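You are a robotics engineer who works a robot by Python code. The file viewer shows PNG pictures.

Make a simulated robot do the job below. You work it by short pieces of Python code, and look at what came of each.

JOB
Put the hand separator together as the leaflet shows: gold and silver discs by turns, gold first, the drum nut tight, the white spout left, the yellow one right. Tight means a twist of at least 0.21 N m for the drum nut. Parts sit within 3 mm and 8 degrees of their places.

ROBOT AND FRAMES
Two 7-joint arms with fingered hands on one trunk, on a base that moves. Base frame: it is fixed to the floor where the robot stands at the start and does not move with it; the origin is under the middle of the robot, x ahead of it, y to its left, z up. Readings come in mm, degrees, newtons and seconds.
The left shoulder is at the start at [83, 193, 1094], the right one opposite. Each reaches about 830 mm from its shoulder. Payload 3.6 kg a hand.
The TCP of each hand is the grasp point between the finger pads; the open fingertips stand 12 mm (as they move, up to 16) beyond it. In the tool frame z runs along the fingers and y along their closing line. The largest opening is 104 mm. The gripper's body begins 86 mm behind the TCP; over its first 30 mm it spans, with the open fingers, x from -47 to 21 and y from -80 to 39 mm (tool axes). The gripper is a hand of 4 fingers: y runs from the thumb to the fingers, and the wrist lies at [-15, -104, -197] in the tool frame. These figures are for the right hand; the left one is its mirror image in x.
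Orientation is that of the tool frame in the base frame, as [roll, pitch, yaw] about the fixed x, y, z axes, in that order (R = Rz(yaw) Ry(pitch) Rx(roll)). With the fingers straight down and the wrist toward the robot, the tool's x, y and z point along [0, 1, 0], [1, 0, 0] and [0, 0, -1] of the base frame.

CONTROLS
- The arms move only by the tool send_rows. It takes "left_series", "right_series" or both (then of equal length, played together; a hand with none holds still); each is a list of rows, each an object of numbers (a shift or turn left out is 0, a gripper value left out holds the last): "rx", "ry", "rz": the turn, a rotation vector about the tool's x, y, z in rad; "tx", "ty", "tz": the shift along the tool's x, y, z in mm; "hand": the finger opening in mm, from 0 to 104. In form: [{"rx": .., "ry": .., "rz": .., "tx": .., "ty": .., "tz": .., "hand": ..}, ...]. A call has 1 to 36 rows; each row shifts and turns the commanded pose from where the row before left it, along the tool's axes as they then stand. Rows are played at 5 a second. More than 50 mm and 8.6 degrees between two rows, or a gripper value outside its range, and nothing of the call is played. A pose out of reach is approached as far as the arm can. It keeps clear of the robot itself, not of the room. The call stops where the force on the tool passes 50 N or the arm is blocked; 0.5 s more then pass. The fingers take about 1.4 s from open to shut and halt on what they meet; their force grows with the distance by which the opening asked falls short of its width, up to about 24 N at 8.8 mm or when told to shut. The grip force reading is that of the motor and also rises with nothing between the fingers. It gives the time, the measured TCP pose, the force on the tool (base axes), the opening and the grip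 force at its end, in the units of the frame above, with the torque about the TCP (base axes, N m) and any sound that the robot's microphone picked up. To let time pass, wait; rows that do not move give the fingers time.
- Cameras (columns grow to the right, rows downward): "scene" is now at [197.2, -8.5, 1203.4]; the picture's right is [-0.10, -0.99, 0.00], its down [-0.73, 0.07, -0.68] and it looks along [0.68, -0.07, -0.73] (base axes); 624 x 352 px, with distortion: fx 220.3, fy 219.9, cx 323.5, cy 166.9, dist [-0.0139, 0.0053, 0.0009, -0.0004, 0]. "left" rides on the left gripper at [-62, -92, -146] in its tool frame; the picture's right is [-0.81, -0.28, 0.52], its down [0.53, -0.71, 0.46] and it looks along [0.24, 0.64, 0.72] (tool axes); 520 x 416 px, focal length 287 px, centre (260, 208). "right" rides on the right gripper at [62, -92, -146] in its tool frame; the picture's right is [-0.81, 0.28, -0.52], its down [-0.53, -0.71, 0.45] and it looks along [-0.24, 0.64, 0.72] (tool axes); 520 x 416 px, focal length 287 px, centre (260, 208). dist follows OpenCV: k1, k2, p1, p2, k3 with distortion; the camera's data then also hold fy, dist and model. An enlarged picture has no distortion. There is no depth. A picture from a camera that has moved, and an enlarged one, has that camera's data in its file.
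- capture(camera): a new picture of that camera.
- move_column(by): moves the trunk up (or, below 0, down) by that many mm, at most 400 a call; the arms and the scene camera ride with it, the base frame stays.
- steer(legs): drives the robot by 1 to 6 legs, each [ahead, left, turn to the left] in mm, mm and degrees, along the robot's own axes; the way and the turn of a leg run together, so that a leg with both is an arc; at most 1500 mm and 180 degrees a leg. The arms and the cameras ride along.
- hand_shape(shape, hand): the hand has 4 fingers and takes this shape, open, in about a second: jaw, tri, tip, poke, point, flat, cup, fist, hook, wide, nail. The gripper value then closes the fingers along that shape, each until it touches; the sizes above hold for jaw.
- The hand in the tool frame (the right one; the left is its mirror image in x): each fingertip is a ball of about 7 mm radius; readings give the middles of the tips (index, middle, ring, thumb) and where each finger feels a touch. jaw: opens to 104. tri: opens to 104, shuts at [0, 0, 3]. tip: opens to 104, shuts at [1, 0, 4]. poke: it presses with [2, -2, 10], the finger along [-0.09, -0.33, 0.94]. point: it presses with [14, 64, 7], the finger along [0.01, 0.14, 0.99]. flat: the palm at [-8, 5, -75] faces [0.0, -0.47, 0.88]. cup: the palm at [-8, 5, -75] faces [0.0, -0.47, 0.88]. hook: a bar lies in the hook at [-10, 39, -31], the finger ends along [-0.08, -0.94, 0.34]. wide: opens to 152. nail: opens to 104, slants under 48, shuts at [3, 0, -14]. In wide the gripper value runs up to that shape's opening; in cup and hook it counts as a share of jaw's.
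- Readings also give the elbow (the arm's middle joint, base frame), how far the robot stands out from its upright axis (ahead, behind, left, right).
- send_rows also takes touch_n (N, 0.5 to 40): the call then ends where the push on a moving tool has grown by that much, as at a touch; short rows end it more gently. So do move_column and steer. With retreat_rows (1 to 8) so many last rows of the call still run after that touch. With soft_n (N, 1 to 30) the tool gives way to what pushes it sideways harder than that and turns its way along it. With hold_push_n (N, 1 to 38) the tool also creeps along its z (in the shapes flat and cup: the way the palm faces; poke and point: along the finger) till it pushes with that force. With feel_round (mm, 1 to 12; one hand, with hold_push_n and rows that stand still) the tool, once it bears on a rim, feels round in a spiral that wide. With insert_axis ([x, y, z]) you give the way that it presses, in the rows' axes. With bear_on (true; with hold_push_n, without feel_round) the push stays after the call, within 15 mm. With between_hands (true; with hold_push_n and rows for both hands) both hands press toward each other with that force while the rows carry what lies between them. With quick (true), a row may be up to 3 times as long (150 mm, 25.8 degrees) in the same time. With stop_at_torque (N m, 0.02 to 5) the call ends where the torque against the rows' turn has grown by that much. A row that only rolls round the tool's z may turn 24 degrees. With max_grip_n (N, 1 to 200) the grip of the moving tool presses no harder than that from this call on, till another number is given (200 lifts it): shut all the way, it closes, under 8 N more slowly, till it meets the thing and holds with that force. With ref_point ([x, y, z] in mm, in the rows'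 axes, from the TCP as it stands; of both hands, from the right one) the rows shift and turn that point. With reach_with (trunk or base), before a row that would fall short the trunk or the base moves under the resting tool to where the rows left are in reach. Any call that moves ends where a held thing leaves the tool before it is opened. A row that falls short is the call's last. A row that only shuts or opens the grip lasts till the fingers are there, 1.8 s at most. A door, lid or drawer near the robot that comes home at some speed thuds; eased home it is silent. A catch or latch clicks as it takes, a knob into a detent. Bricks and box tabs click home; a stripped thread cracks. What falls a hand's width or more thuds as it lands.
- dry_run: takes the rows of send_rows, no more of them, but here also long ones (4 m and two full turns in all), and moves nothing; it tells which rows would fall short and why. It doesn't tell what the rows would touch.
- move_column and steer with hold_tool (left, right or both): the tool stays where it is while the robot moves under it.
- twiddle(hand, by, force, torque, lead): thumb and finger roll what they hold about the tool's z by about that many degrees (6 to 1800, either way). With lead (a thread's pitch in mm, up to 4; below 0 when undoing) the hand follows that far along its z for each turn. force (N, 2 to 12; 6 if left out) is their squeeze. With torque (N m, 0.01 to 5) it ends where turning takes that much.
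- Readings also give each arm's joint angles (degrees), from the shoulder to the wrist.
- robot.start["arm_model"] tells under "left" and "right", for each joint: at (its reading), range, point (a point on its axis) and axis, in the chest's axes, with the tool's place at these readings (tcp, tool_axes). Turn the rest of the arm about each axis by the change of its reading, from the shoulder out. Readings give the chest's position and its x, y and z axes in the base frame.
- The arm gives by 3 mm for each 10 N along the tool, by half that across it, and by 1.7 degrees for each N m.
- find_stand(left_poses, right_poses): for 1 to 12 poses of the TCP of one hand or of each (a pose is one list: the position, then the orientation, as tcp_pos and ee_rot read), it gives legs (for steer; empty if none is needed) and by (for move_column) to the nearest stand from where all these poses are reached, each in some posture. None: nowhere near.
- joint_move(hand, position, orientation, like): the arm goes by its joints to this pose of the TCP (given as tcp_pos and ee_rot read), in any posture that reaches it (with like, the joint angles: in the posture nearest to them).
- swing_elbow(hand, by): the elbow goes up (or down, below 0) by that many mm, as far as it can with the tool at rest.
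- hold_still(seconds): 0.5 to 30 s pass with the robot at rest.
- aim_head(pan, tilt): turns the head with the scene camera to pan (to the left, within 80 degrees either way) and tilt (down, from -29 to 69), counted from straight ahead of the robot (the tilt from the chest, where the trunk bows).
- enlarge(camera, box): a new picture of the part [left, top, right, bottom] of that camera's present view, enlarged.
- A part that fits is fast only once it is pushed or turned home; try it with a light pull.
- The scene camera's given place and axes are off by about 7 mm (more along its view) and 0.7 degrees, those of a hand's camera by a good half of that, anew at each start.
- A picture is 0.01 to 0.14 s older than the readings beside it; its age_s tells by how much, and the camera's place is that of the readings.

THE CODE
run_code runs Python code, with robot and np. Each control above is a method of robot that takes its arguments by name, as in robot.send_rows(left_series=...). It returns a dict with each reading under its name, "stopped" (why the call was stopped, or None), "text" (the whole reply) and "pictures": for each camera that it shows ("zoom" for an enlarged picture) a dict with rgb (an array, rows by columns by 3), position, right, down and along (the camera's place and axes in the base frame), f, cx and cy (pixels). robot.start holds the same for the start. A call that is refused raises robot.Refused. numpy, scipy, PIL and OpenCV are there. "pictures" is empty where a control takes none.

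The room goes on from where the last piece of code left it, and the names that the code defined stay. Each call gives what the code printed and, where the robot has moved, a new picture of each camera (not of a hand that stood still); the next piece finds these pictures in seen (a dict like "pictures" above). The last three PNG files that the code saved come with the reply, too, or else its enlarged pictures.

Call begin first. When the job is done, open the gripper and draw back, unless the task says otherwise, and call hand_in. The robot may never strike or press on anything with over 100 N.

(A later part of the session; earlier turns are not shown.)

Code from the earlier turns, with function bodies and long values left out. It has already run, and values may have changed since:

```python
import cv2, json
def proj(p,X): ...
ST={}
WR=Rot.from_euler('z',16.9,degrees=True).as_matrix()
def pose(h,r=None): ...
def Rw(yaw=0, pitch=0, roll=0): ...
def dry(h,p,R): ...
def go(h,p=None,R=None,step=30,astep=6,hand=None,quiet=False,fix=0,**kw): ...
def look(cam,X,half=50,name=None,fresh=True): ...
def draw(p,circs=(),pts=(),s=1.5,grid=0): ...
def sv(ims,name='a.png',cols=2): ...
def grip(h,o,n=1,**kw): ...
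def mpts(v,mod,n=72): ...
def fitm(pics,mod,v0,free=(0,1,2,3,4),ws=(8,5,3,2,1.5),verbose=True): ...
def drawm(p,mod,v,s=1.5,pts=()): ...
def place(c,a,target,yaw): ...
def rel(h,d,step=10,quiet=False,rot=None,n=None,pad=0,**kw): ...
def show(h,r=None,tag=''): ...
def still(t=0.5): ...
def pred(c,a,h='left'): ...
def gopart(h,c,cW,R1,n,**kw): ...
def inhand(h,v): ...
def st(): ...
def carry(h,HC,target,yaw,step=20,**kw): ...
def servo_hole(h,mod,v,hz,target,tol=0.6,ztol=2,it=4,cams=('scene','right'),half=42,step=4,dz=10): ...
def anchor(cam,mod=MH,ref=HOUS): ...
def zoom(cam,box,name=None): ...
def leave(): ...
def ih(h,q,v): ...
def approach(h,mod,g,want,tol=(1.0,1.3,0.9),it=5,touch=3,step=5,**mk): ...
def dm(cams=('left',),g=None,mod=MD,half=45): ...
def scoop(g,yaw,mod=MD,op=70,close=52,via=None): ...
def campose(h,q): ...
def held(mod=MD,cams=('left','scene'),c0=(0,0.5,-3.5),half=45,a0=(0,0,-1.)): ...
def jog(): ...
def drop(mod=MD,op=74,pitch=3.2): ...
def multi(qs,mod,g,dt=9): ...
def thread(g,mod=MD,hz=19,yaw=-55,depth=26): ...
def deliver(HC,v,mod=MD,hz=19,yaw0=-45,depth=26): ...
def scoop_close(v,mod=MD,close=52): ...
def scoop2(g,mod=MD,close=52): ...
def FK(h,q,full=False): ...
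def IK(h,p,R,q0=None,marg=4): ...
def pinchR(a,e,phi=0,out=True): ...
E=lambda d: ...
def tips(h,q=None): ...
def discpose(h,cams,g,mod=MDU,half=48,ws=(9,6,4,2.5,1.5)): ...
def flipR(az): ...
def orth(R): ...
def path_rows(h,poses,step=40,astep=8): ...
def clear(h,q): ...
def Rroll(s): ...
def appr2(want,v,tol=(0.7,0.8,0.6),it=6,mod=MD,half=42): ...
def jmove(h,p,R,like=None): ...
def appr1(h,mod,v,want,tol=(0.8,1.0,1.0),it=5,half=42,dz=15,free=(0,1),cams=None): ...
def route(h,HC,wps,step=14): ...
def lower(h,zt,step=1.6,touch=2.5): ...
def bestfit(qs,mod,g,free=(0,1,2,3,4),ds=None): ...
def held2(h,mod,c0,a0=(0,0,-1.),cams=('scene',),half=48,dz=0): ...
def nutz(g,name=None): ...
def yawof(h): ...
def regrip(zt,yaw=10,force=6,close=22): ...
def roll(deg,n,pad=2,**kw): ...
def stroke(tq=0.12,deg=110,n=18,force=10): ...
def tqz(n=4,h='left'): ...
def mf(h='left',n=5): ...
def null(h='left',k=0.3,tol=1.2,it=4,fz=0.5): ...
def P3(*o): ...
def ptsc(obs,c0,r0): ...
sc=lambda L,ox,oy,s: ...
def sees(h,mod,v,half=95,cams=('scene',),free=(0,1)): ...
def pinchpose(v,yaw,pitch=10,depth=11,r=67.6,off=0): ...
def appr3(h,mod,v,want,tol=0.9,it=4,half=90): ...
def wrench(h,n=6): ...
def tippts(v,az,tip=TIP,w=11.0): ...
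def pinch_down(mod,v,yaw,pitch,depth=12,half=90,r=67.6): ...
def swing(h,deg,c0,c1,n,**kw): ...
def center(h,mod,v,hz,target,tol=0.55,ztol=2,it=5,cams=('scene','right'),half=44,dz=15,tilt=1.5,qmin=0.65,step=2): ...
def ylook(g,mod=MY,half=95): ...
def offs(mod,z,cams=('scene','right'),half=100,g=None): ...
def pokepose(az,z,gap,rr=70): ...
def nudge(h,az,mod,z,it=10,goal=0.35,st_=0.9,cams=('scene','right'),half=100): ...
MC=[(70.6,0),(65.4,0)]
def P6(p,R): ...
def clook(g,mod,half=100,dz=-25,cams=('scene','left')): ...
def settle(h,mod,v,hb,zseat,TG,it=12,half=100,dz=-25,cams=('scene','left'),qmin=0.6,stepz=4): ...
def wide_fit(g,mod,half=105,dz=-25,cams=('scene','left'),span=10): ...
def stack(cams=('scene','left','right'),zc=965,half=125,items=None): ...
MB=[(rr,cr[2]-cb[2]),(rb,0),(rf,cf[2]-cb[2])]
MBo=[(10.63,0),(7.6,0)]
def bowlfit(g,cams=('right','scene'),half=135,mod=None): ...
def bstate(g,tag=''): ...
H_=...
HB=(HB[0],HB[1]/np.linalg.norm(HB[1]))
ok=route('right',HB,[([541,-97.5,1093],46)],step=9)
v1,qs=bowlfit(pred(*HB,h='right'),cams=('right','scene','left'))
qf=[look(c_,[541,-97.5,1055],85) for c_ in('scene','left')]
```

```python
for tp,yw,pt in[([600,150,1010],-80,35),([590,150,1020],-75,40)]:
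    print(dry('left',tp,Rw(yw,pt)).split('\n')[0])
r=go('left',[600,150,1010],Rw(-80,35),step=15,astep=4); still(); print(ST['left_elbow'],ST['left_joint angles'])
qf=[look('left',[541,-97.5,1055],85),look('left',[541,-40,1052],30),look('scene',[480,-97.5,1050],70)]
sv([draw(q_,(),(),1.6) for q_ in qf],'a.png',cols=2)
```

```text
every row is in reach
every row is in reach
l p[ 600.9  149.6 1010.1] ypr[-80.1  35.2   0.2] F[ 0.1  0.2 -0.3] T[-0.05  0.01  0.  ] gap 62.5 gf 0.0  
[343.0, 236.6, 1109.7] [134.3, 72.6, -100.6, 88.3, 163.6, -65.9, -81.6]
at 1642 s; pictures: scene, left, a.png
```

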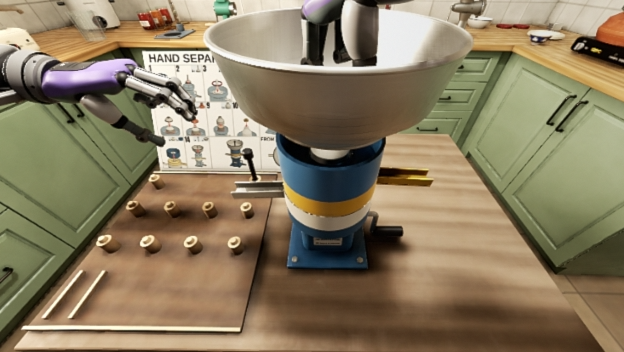

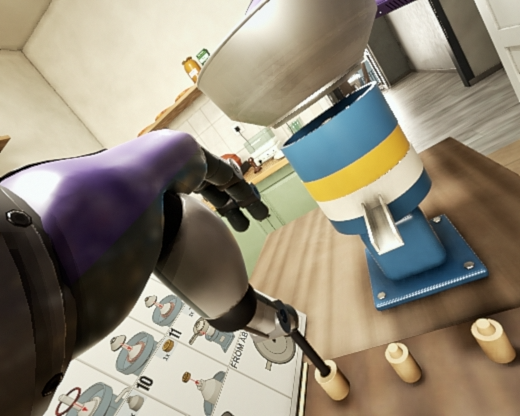

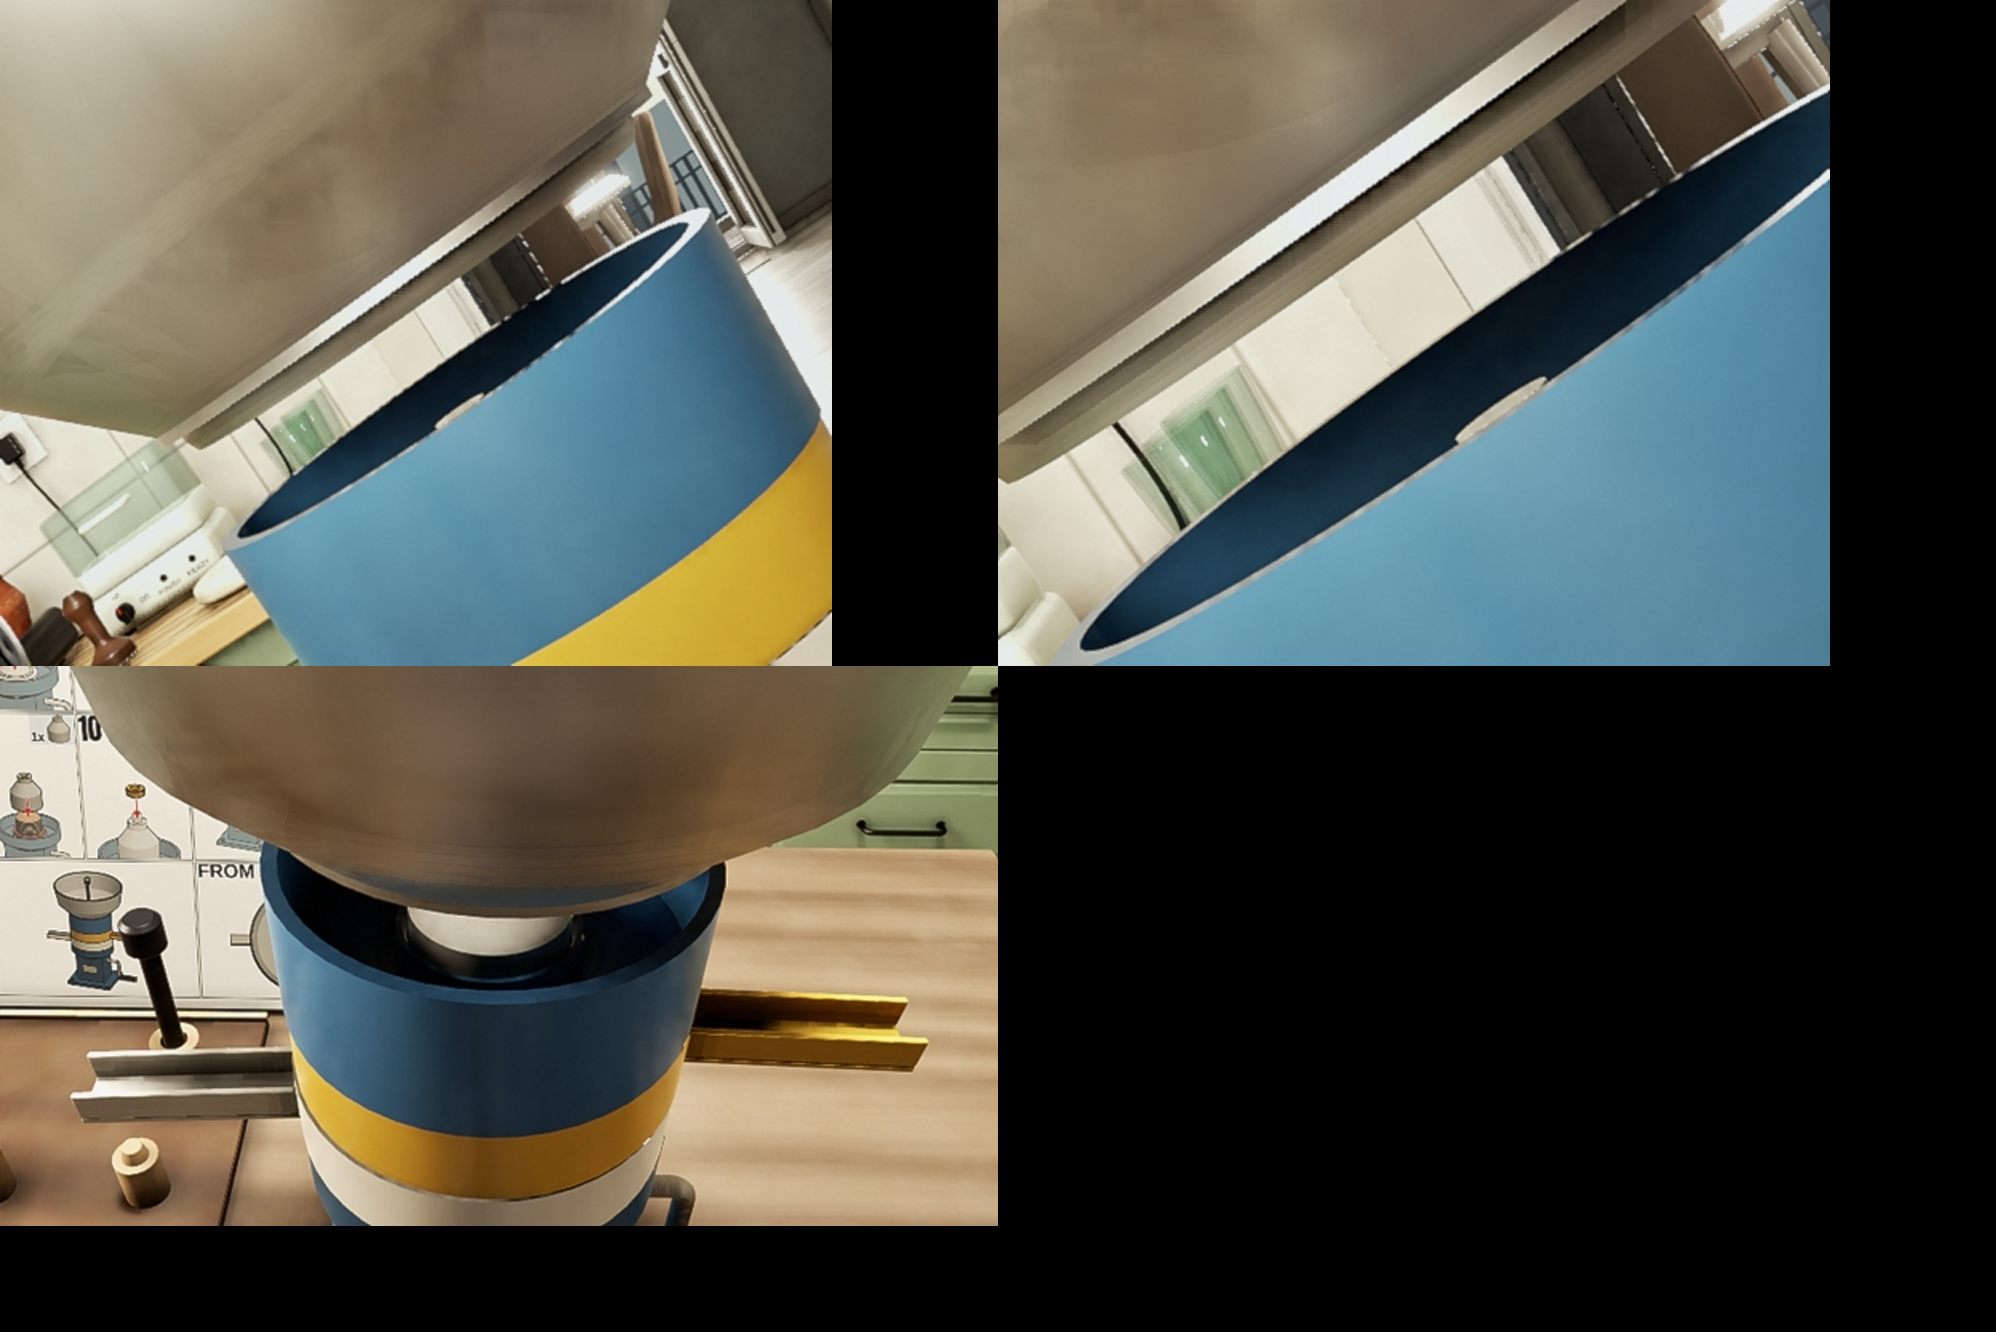

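```python
def rect(q,X,w=170,h=50,s=10):
    # upright view on the vertical plane through X facing the camera; s px per mm
    X=np.array(X,float); d=X-q['position']; d[2]=0; d/=np.linalg.norm(d); rt=np.array([d[1],-d[0],0])
    U,V=np.meshgrid((np.arange(int(w*s))-w*s/2)/s,(np.arange(int(h*s))-h*s/2)/s)
    P=X+U[...,None]*rt-V[...,None]*np.array([0,0,1.]); uv=proj(q,P.reshape(-1,3)).reshape(U.shape+(2,)).astype(np.float32)
    im=cv2.remap(np.ascontiguousarray(q['rgb']),uv[...,0],uv[...,1],cv2.INTER_CUBIC)
    def to(Ps):
        D=Ps-q['position']; t=((X-q['position'])@d)/(D@d); Q=q['position']+D*t[:,None]-X
        return np.c_[Q@rt*s+w*s/2,-Q[:,2]*s+h*s/2]
    return im,to,rt
def rectm(q,X,items,**kw):
    im,to,rt=rect(q,X,**kw)
    for mod,v,col in items:
        for P in mpts(np.array(list(v)+[0]*(5-len(v)),float),mod,72):
            for u,w_ in to(P): cv2.circle(im,(int(u*8),int(w_*8)),10,col,-1,cv2.LINE_AA,3)
    return im
r=rel('right',[0,0,-13],step=2,touch_n=3,pad=2)
v1,qs=bowlfit(pred(*HB,h='right'),cams=('right','scene')); print(ih('right',qs[0],v1))
MFt=[(70.6,-23),(64,-29)]
ql=look('left',[541,-97.5,1045],76); qsn=look('scene',[520,-97.5,1045],60)
vc=fitm([ql,qsn],MC,[540.6,-97.6,1039.3],free=(0,1,2),ws=(4,3,2,1.5))
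sv([rectm(q,[vc[0],vc[1],zc],[(MFt,v1,(0,255,0)),(MC,vc,(255,0,255))],h=hh) for q,zc,hh in((ql,1045,40),(qsn,1010,90))],'a.png',cols=1)
```

```text
r p[ 541.4  -98.6 1074.4] ypr[46.   3.1  0.3] Fm[-0.   0.  -2.2] T[0.01 0.05 0.  ] gap 9.4 gf 11.9 xx-x 
best [ 541.29  -98.55 1080.42   -1.05   -0.69] q 0.67
(array([ 0.95,  0.93, -6.37]), array([ 0.03,  0.06, -1.  ]))
fit [ 540.56  -97.7  1039.57    0.      0.  ] inl 0.66 186
at 1644 s; pictures: scene, right, a.png
```

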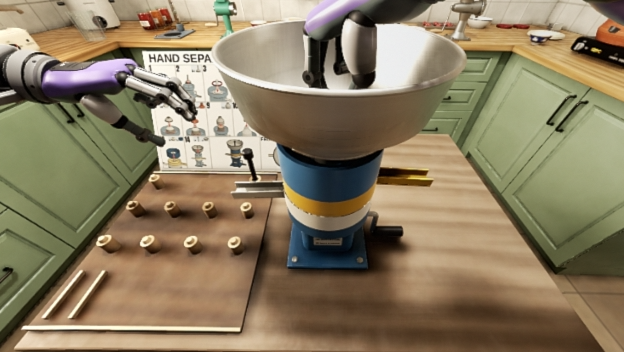

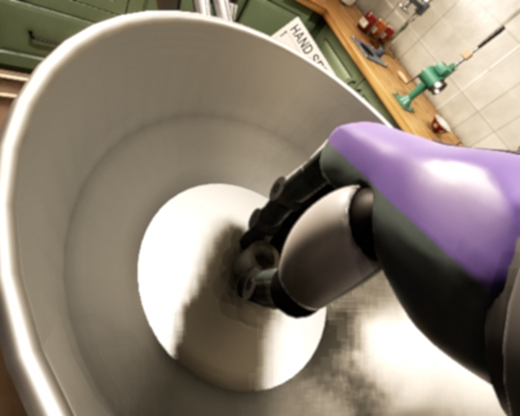

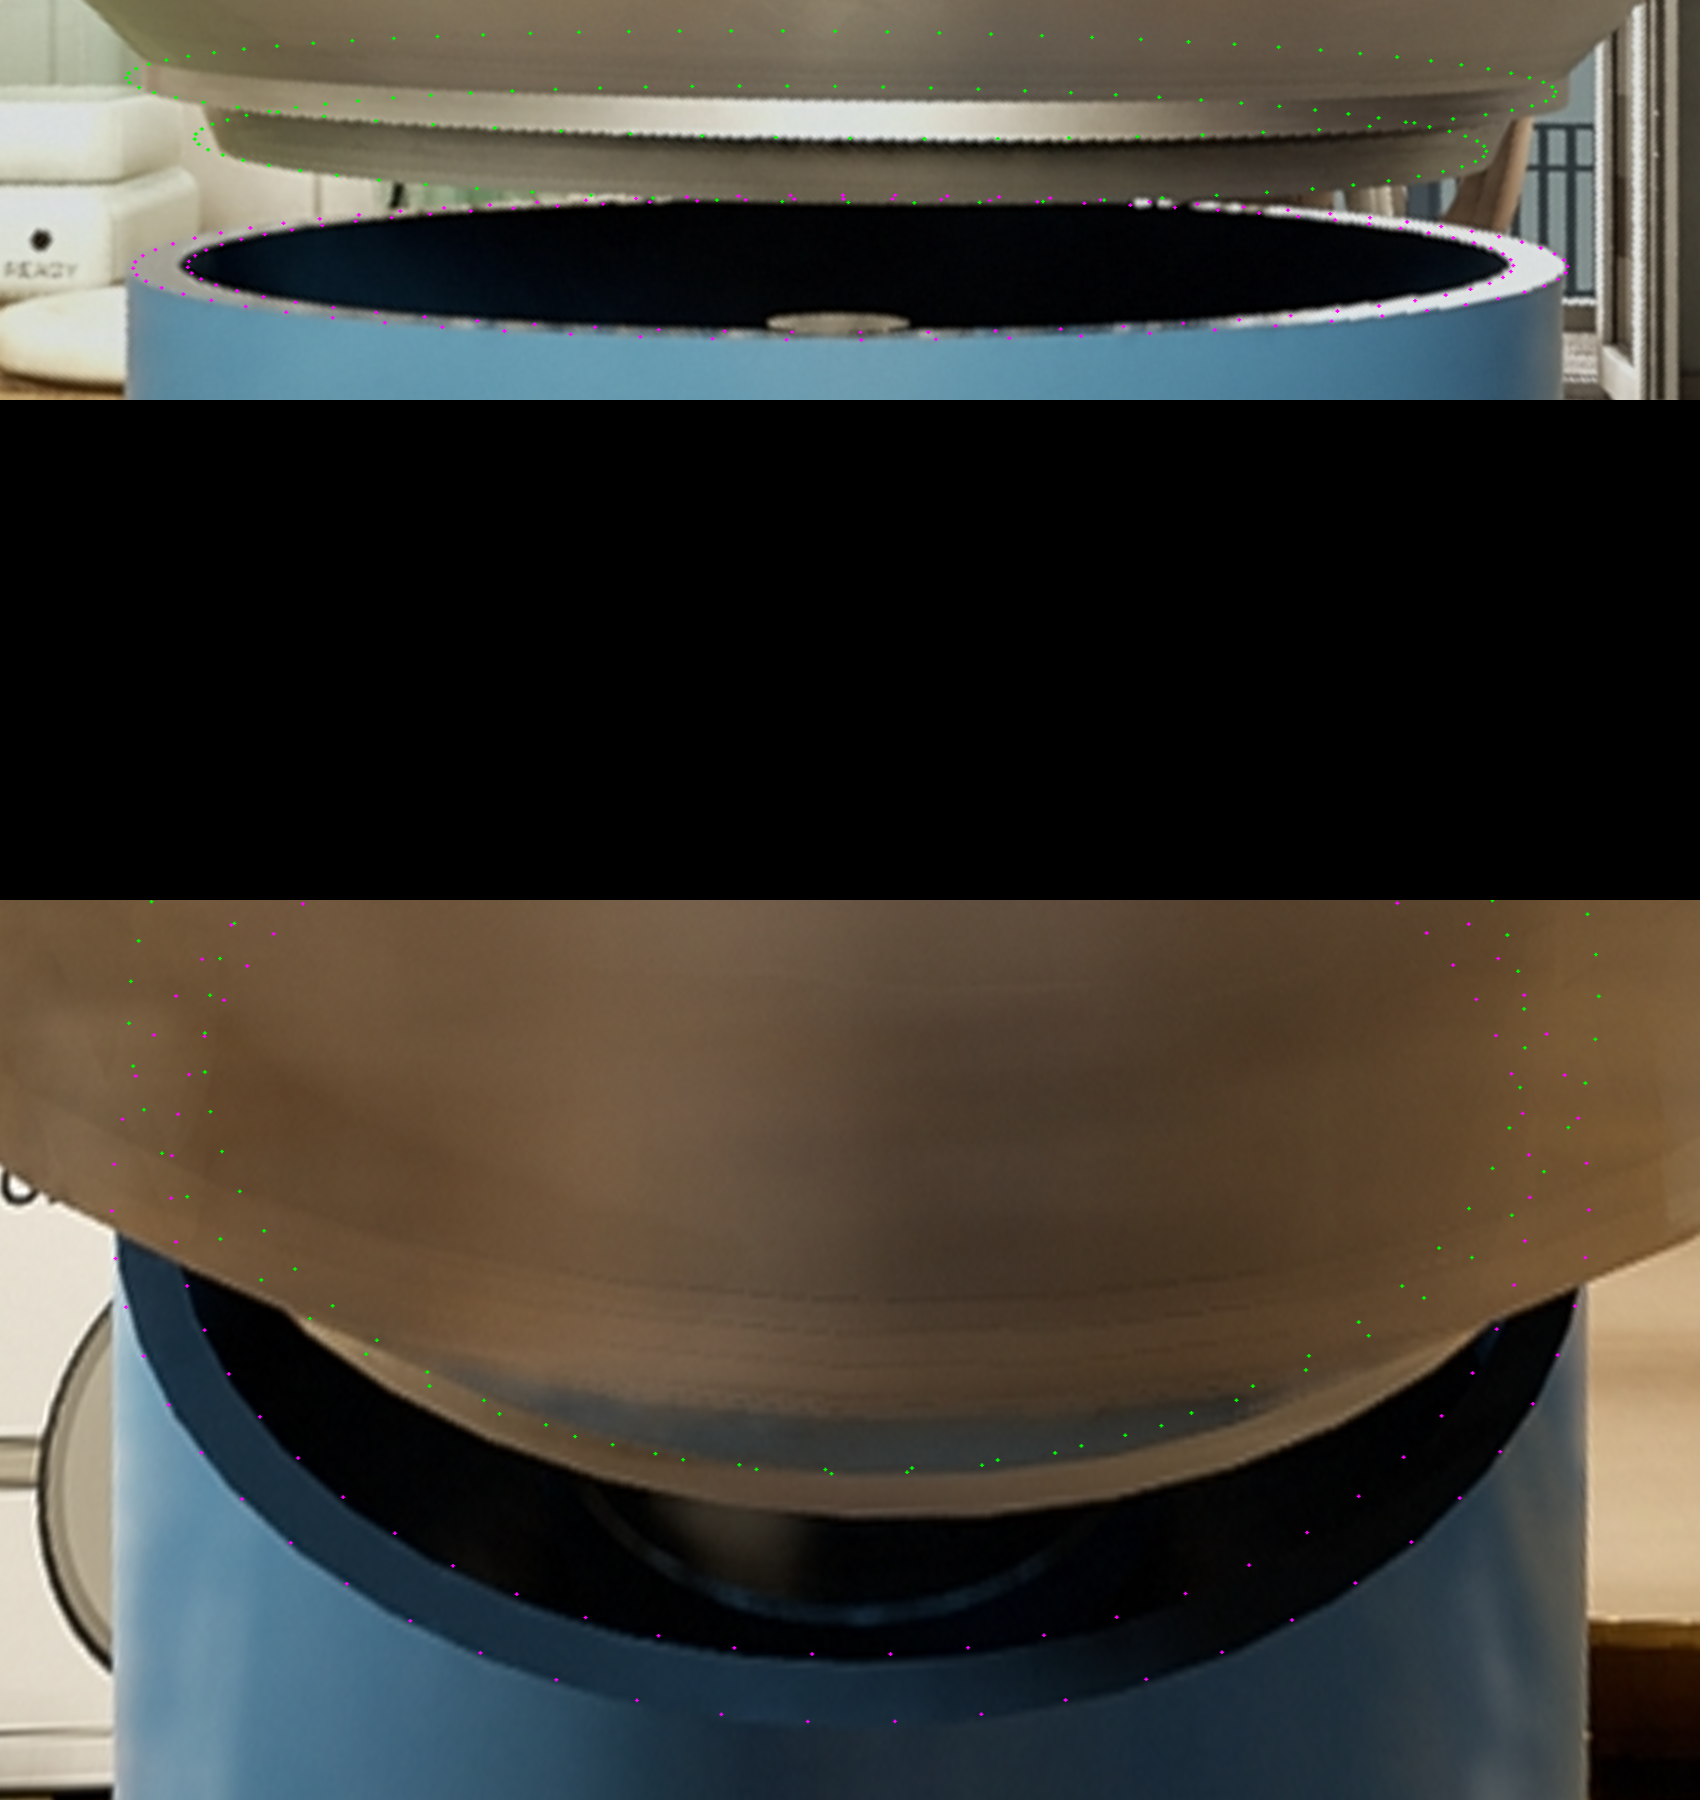

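```python
for i in range(4):
    still(0.5)
    q=look('scene',[541,-97.5,1100],80); qr=look('right',v1[:3]+[0,0,20],135)
    va=fitm([q],[MB[0]],v1,free=(0,1,3,4),ws=(6,4,2.5,1.5)); vb=fitm([qr],MB,v1,ws=(6,4,2.5,1.5)); print(ST['right_fingertips'])
sv([drawm(q,MB+[(70.6,-25)],va,2.6)],'a.png')
```

```text
fit [ 543.53 -100.11 1080.42   -0.76   -0.81] inl 0.71 62
fit [ 541.59  -98.57 1080.5    -0.74    0.09] inl 0.82 156
[[8.9, 11.1, 5.3], [-8.8, 11.0, 4.9], [-25.6, -4.1, -65.8], [0.4, -16.1, 3.5]]
fit [ 543.55 -100.04 1080.42   -0.76   -0.82] inl 0.68 62
fit [ 541.58  -98.58 1080.53   -0.74    0.12] inl 0.81 157
[[8.9, 11.1, 5.3], [-8.8, 11.0, 4.9], [-25.6, -4.1, -65.8], [0.4, -16.1, 3.5]]
fit [ 543.58  -99.76 1080.42   -0.83   -0.82] inl 0.68 63
fit [ 541.6   -98.57 1080.51   -0.7     0.15] inl 0.80 158
[[8.9, 11.1, 5.3], [-8.8, 11.0, 4.9], [-25.6, -4.1, -65.8], [0.4, -16.1, 3.5]]
fit [ 543.48 -100.04 1080.42   -0.78   -0.82] inl 0.73 63
fit [ 541.59  -98.55 1080.52   -0.69    0.15] inl 0.81 154
[[8.9, 11.1, 5.3], [-8.8, 11.0, 4.9], [-25.6, -4.1, -65.8], [0.4, -16.1, 3.5]]
at 1646 s; pictures: scene, a.png
```

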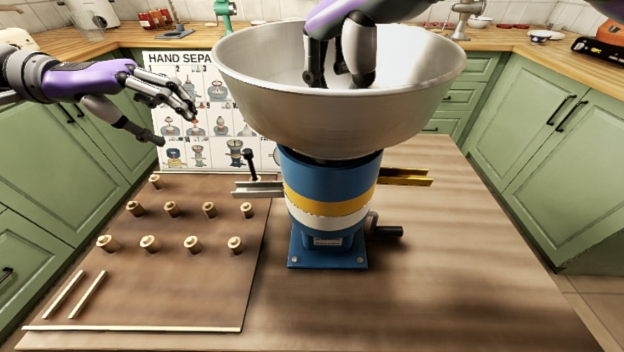

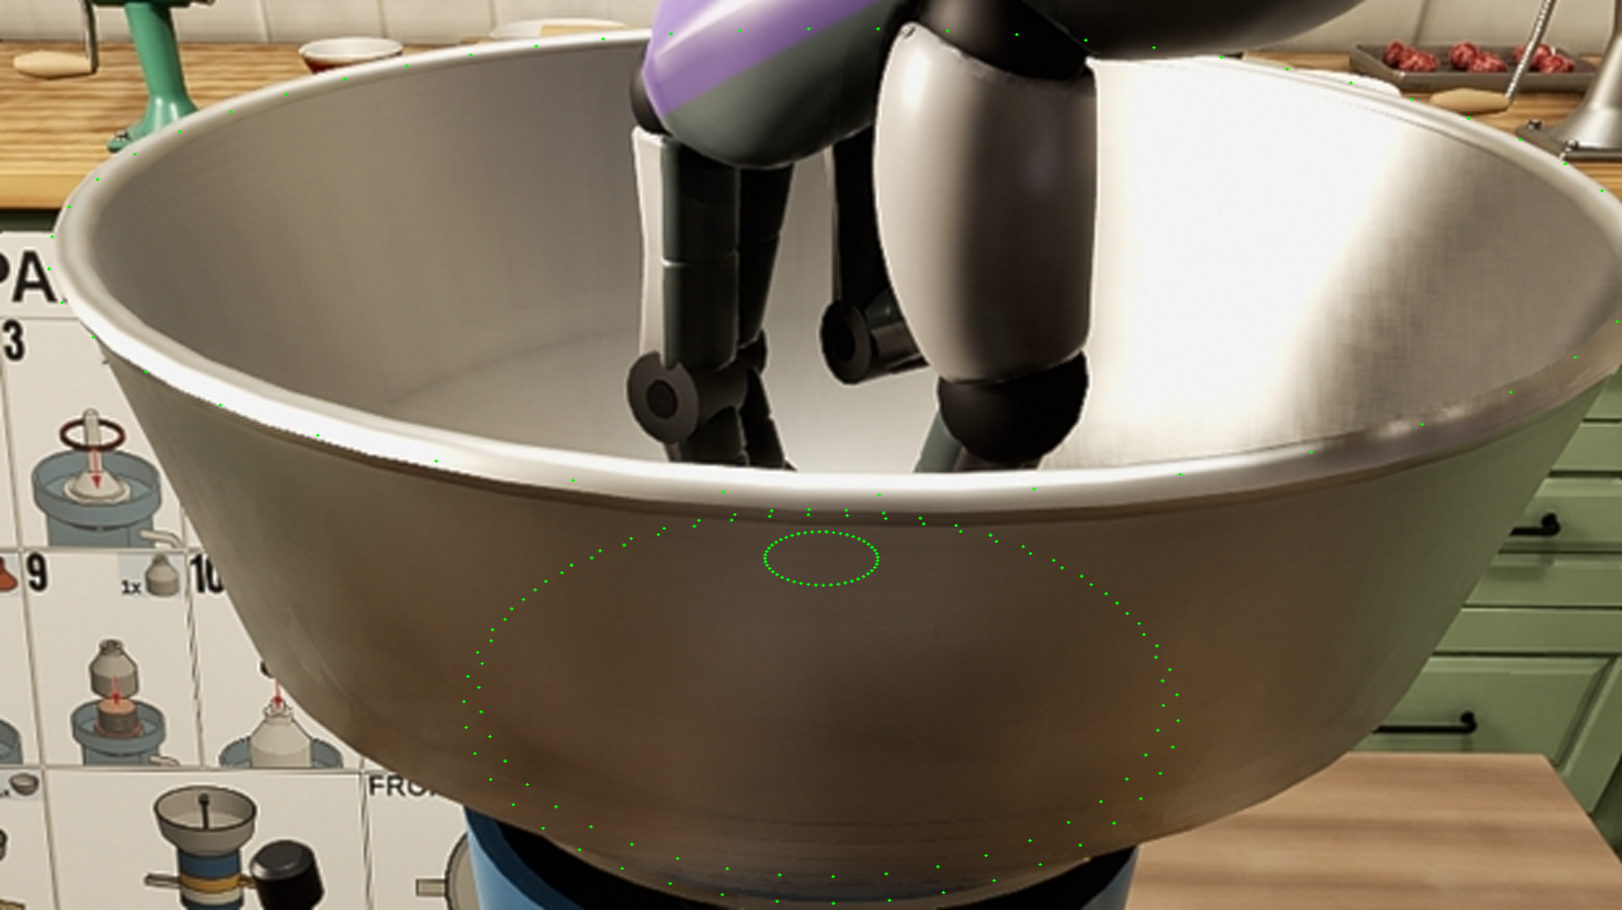

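```python
r=rel('right',[0.3,2.0,-8.5],step=1.2,touch_n=2.5,pad=3)
MFl=[(70.6,0,(0.35,1.1))]
def foot(z0,show_=True):
    ql=look('left',[541,-97.5,1045],76); qsn=look('scene',[520,-97.5,1045],60)
    vc=fitm([ql,qsn],MC,[540.6,-97.6,1039.3],free=(0,1,2),ws=(4,3,2,1.5))
    vf=bestfit([ql,qsn],MFl,[540.6,-97.8,z0,0,0],ds=[(0,0,0,0,0),(0,0,1,0,0),(0,0,-1,0,0)])
    print('foot off',(vf[:3]-vc[:3]).round(1),vf[3:].round(1))
    sv([rectm(q,[vc[0],vc[1],zc],[(MFl,vf,(0,255,0)),(MC,vc,(255,0,255))],h=hh) for q,zc,hh in((ql,1045,50),(qsn,985,50))],'a.png',cols=1)
    return vf,vc
vf,vc=foot(pose('right')[0][2]+6.3-24.3)
```

```text
r p[ 540.6  -98.3 1064.9] ypr[46.2  3.2  0.3] Fm[ 0.3 -0.1 -2.6] T[-0.03  0.01 -0.01] gap 9.4 gf 11.8 xx-x 
fit [ 540.77  -97.86 1039.6     0.      0.  ] inl 0.67 196
best [ 538.9   -98.78 1047.13   -0.1    -0.5 ] q 0.93
foot off [-1.9 -0.9  7.5] [-0.1 -0.5]
at 1648 s; pictures: scene, right, a.png
```

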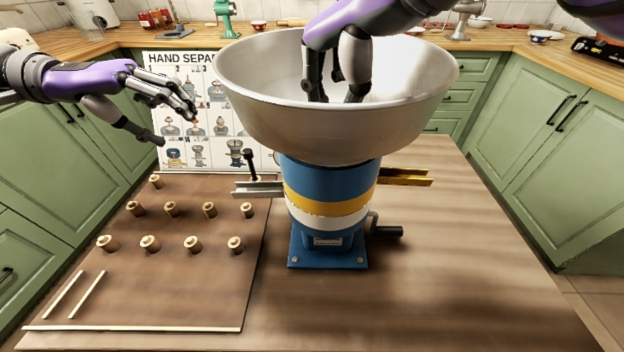

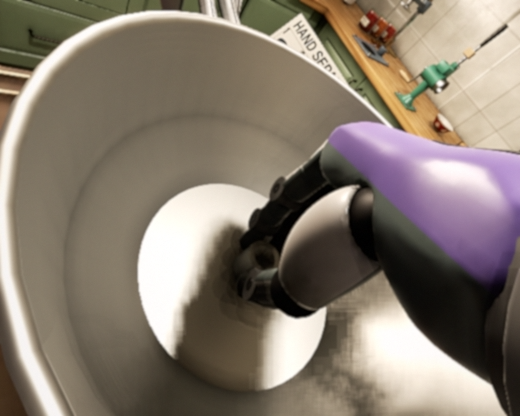

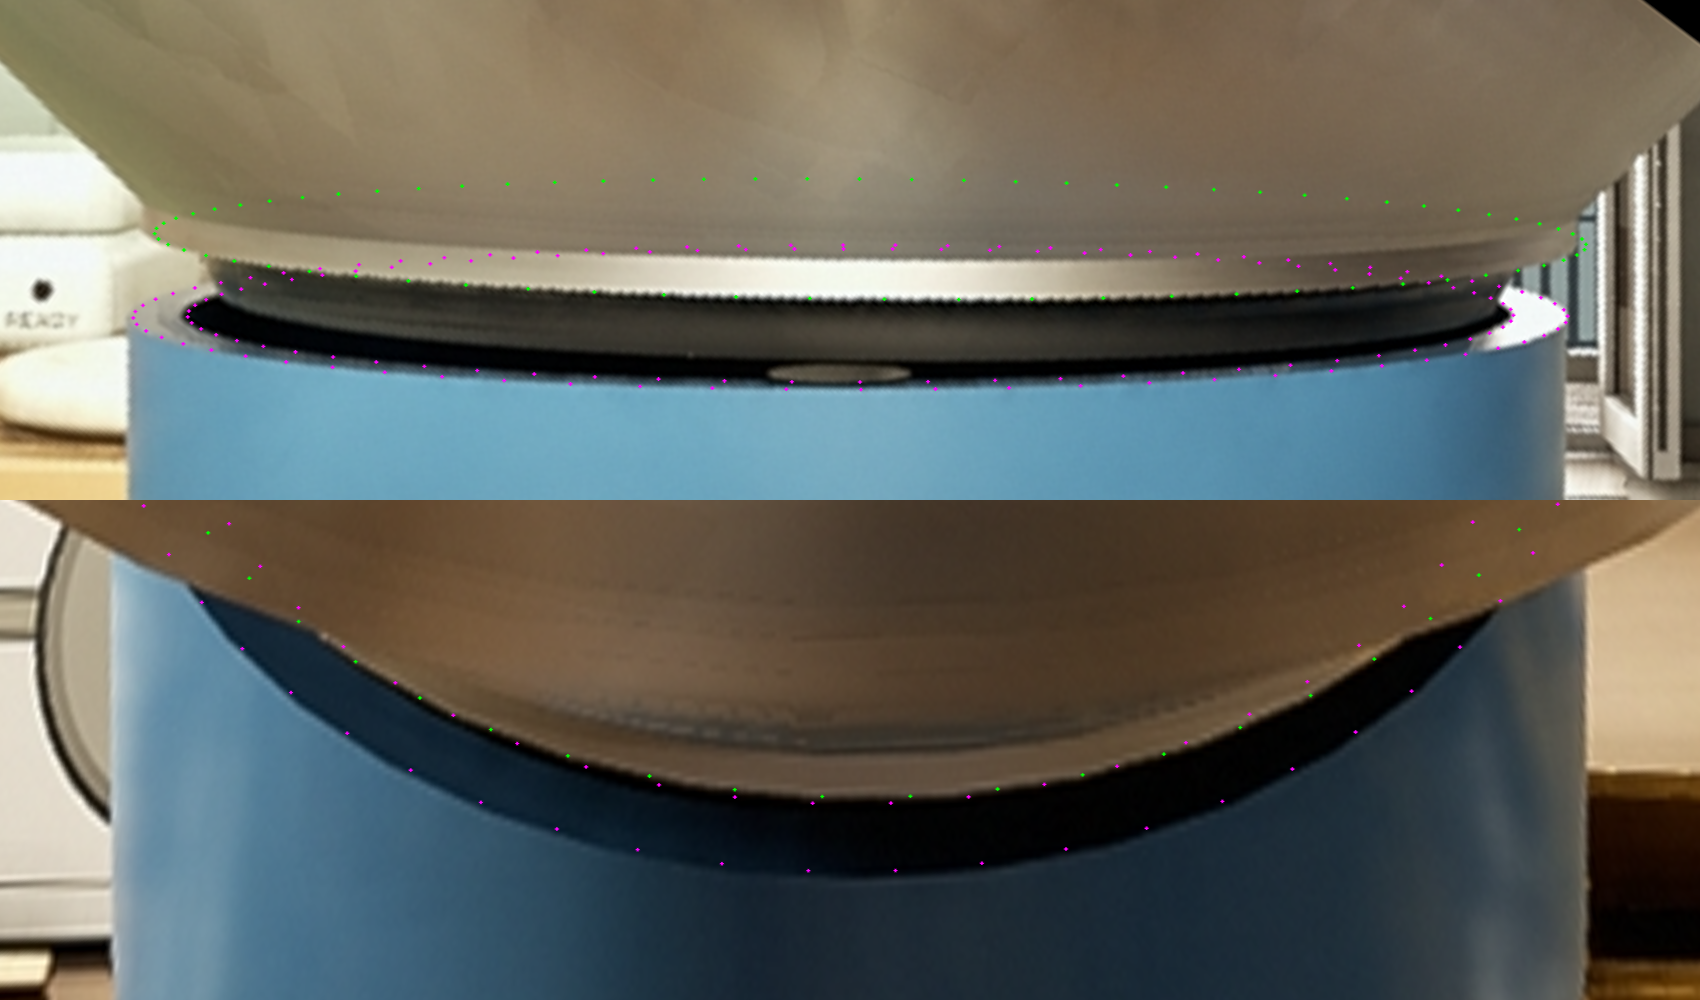

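```python
r=rel('right',[1.5,0.8,0],step=0.6,touch_n=2.5,pad=3)
vf,vc=foot(vf[2])
if np.hypot(*(vf[:2]-vc[:2]-[-0.4,0]))<1.6:
    r=rel('right',[0,0,-4.5],step=0.6,touch_n=2.0,pad=3)
    vf,vc=foot(vf[2]-4.5)
show('right',still())
```

```text
r p[ 541.1  -96.9 1064.6] ypr[46.2  3.2  0.3] Fm[-0.1  0.2 -2.2] T[ 0.03 -0.03 -0.01] gap 9.4 gf 12.2 xx-x 
fit [ 540.87  -97.47 1039.67    0.      0.  ] inl 0.58 198
best [ 539.83  -97.84 1047.5    -0.19   -0.48] q 0.93
foot off [-1.  -0.4  7.8] [-0.2 -0.5]
r p[ 542.3  -98.  1060.6] ypr[46.   3.1  0.3] Fm[ 0.4 -0.2 -2.3] T[0.01 0.01 0.  ] gap 9.4 gf 12.3 xx-x 
fit [ 540.55  -97.93 1039.56    0.      0.  ] inl 0.63 153
best [ 540.77  -97.94 1042.02   -0.17   -0.41] q 0.93
foot off [ 0.2 -0.   2.5] [-0.2 -0.4]
r p[ 542.4  -98.  1060.7] ypr[46.1  3.1  0.3] Fm[ 0.2  0.1 -2.6] T[-0.   -0.01 -0.01] gap 9.4 gf 12.2 xx-x
at 1653 s; pictures: scene, right, a.png
```

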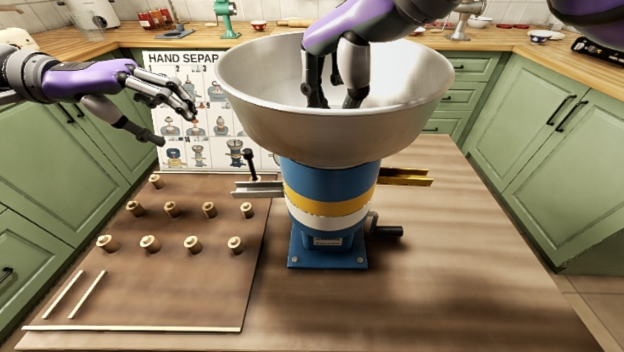

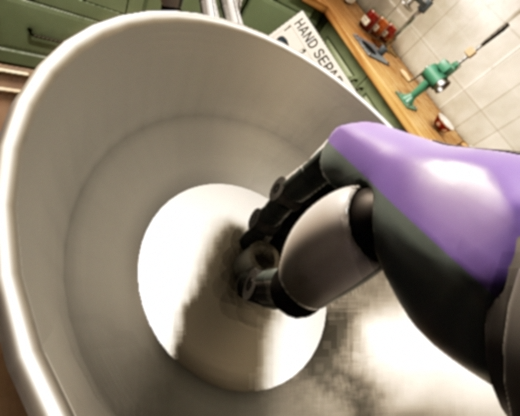

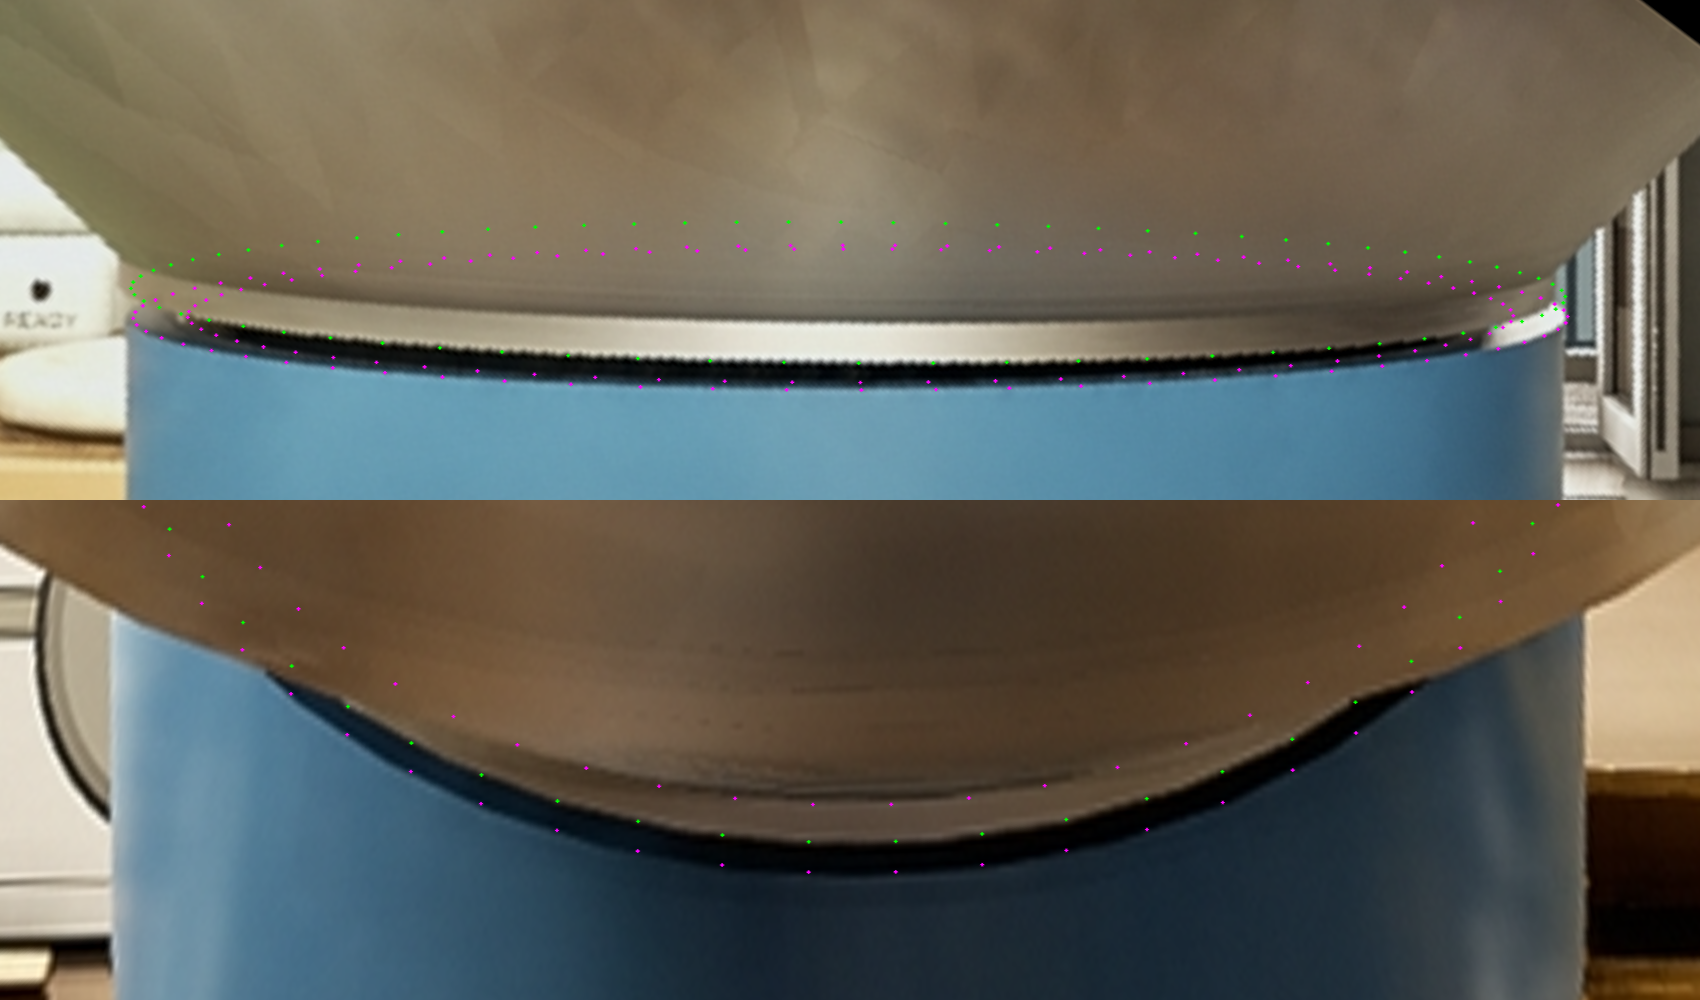

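```python
r=rel('right',[0,0,-3.2],step=0.45,touch_n=2.5,pad=3); r=still(0.8); show('right',r)
Fz=(WR.T@np.array(r['right_mean force']))[2]
for i in range(3):
    if Fz>-0.5: break
    r=rel('right',[0,0,-0.8],step=0.4,touch_n=2.5,pad=3,quiet=True); r=still(0.8); show('right',r); Fz=r['right_mean force'][2]
vf,vc=foot(1040)
```

```text
r p[ 542.3  -96.5 1057.4] ypr[46.1  3.   0.3] Fm[ 0.2 -0.2 -0.9] T[0.01 0.01 0.01] gap 9.4 gf 11.9 xx-x 
r p[ 542.3  -96.5 1057.4] ypr[46.1  3.   0.3] Fm[ 0.  -0.1 -1.6] T[-0.01  0.    0.  ] gap 9.4 gf 12.1 xx-x 
r p[ 542.4  -96.9 1057.4] ypr[46.1  3.   0.3] F[-0.1 -0.1 -1.7] T[-0.01  0.    0.02] gap 9.4 gf 11.6 xx-x {'stopped': 'stopped in row 3 (right hand): the force on the tool changed by as much as was asked; the commanded pose now l'}
r p[ 542.4  -96.9 1057.5] ypr[46.1  3.   0.3] Fm[ 0.1 -0.1 -1.6] T[-0.02  0.02  0.01] gap 9.4 gf 12.1 xx-x 
r p[ 542.4  -96.9 1057.3] ypr[46.1  3.   0.3] Fm[-0.2  0.  -0.5] T[ 0.01 -0.01  0.  ] gap 9.4 gf 12.1 xx-x 
fit [ 540.94  -96.98 1039.46    0.      0.  ] inl 0.61 128
best [ 540.66  -97.36 1039.46    0.04    0.22] q 0.91
foot off [-0.3 -0.4  0. ] [0.  0.2]
at 1660 s; pictures: scene, a.png
```

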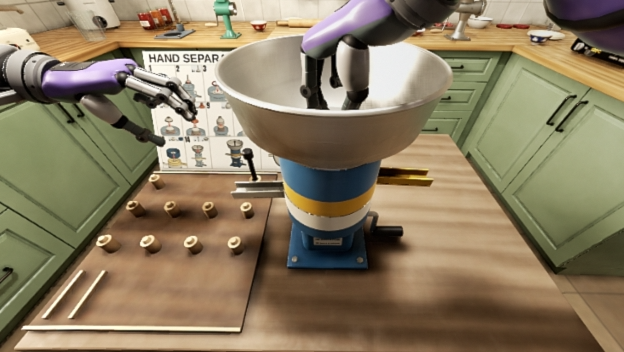

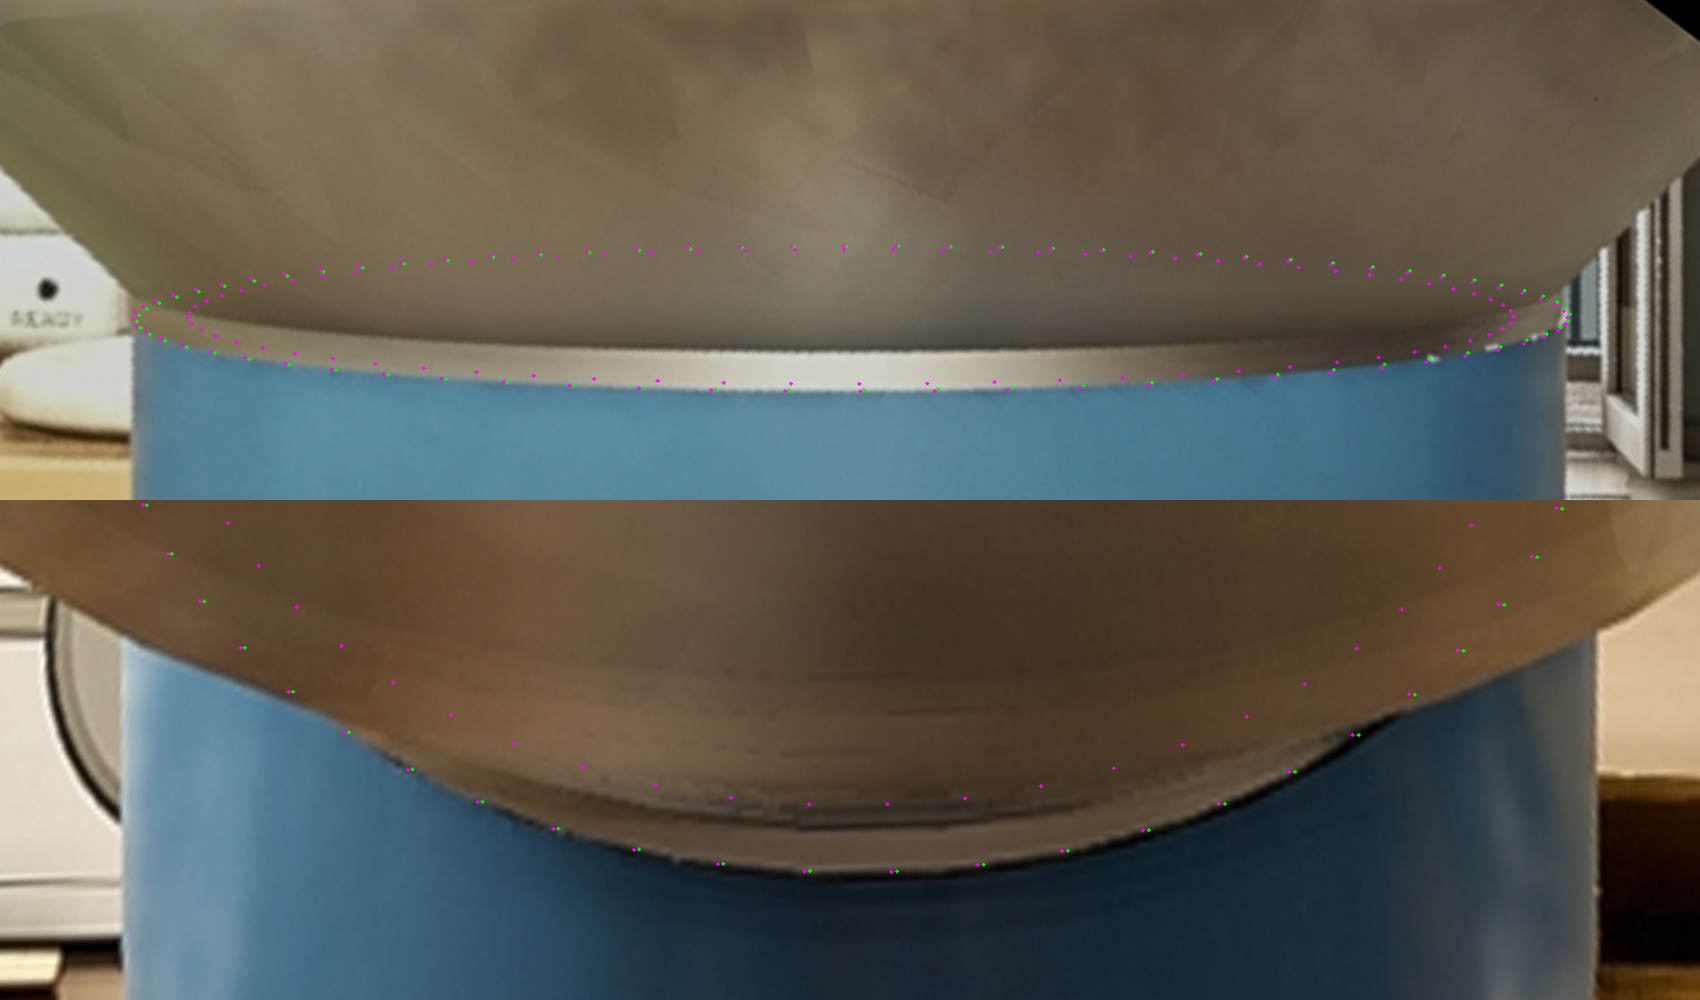

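```python
r=grip('right',0,3,max_grip_n=5); show('right',r)
for o in(16,24,34,44): r=grip('right',o,2)
show('right',r)
r=rel('right',[0,0,24],step=3,touch_n=3,pad=1)
if not r['stopped']:
    qs=[look(c_,[541.5,-97.5,1064],40) for c_ in('right','scene')]
    vb=bestfit(qs,MBo,[541.5,-97.3,1063.8,0,0],free=(0,1,2)); print(ih('right',qs[0],vb))
    r=rel('right',[0,0,75],step=10,touch_n=4,pad=1)
vf,vc=foot(1039.5)
print(ST['right_elbow'],ST['right_joint angles'])
```

```text
r p[ 542.6  -96.8 1057.6] ypr[46.1  3.2  0.4] Fm[0.1 0.2 0.1] T[-0.01  0.03  0.  ] gap 8.8 gf 5.3 xx-x 
r p[ 541.4  -96.3 1056.2] ypr[46.1  3.2  0.3] Fm[0.1 0.4 0.1] T[ 0.02 -0.01  0.02] gap 42.7 gf 0.1  
r p[ 541.4  -97.3 1080.4] ypr[46.1  3.2  0.3] F[0.6 0.1 1. ] T[ 0.01 -0.01  0.  ] gap 42.7 gf 0.1  
best [ 541.47  -96.88 1065.4     0.      0.  ] q 0.82
(array([ 1.22, -1.65, 15.62]), array([ 0.  ,  0.05, -1.  ]))
r p[ 542.8  -96.9 1157. ] ypr[46.1  3.2  0.3] F[-0.5 -0.3  0.5] T[-0.    0.02  0.  ] gap 42.7 gf 0.1  
fit [ 540.82  -96.86 1039.49    0.      0.  ] inl 0.55 130
best [ 540.36  -97.18 1039.58   -0.06    0.22] q 0.95
foot off [-0.5 -0.3  0.1] [-0.1  0.2]
[706.0, -521.8, 1196.4] [144.5, 35.3, -65.2, 107.2, 97.9, -84.4, 33.0]
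at 1670 s; pictures: scene, right, a.png
```

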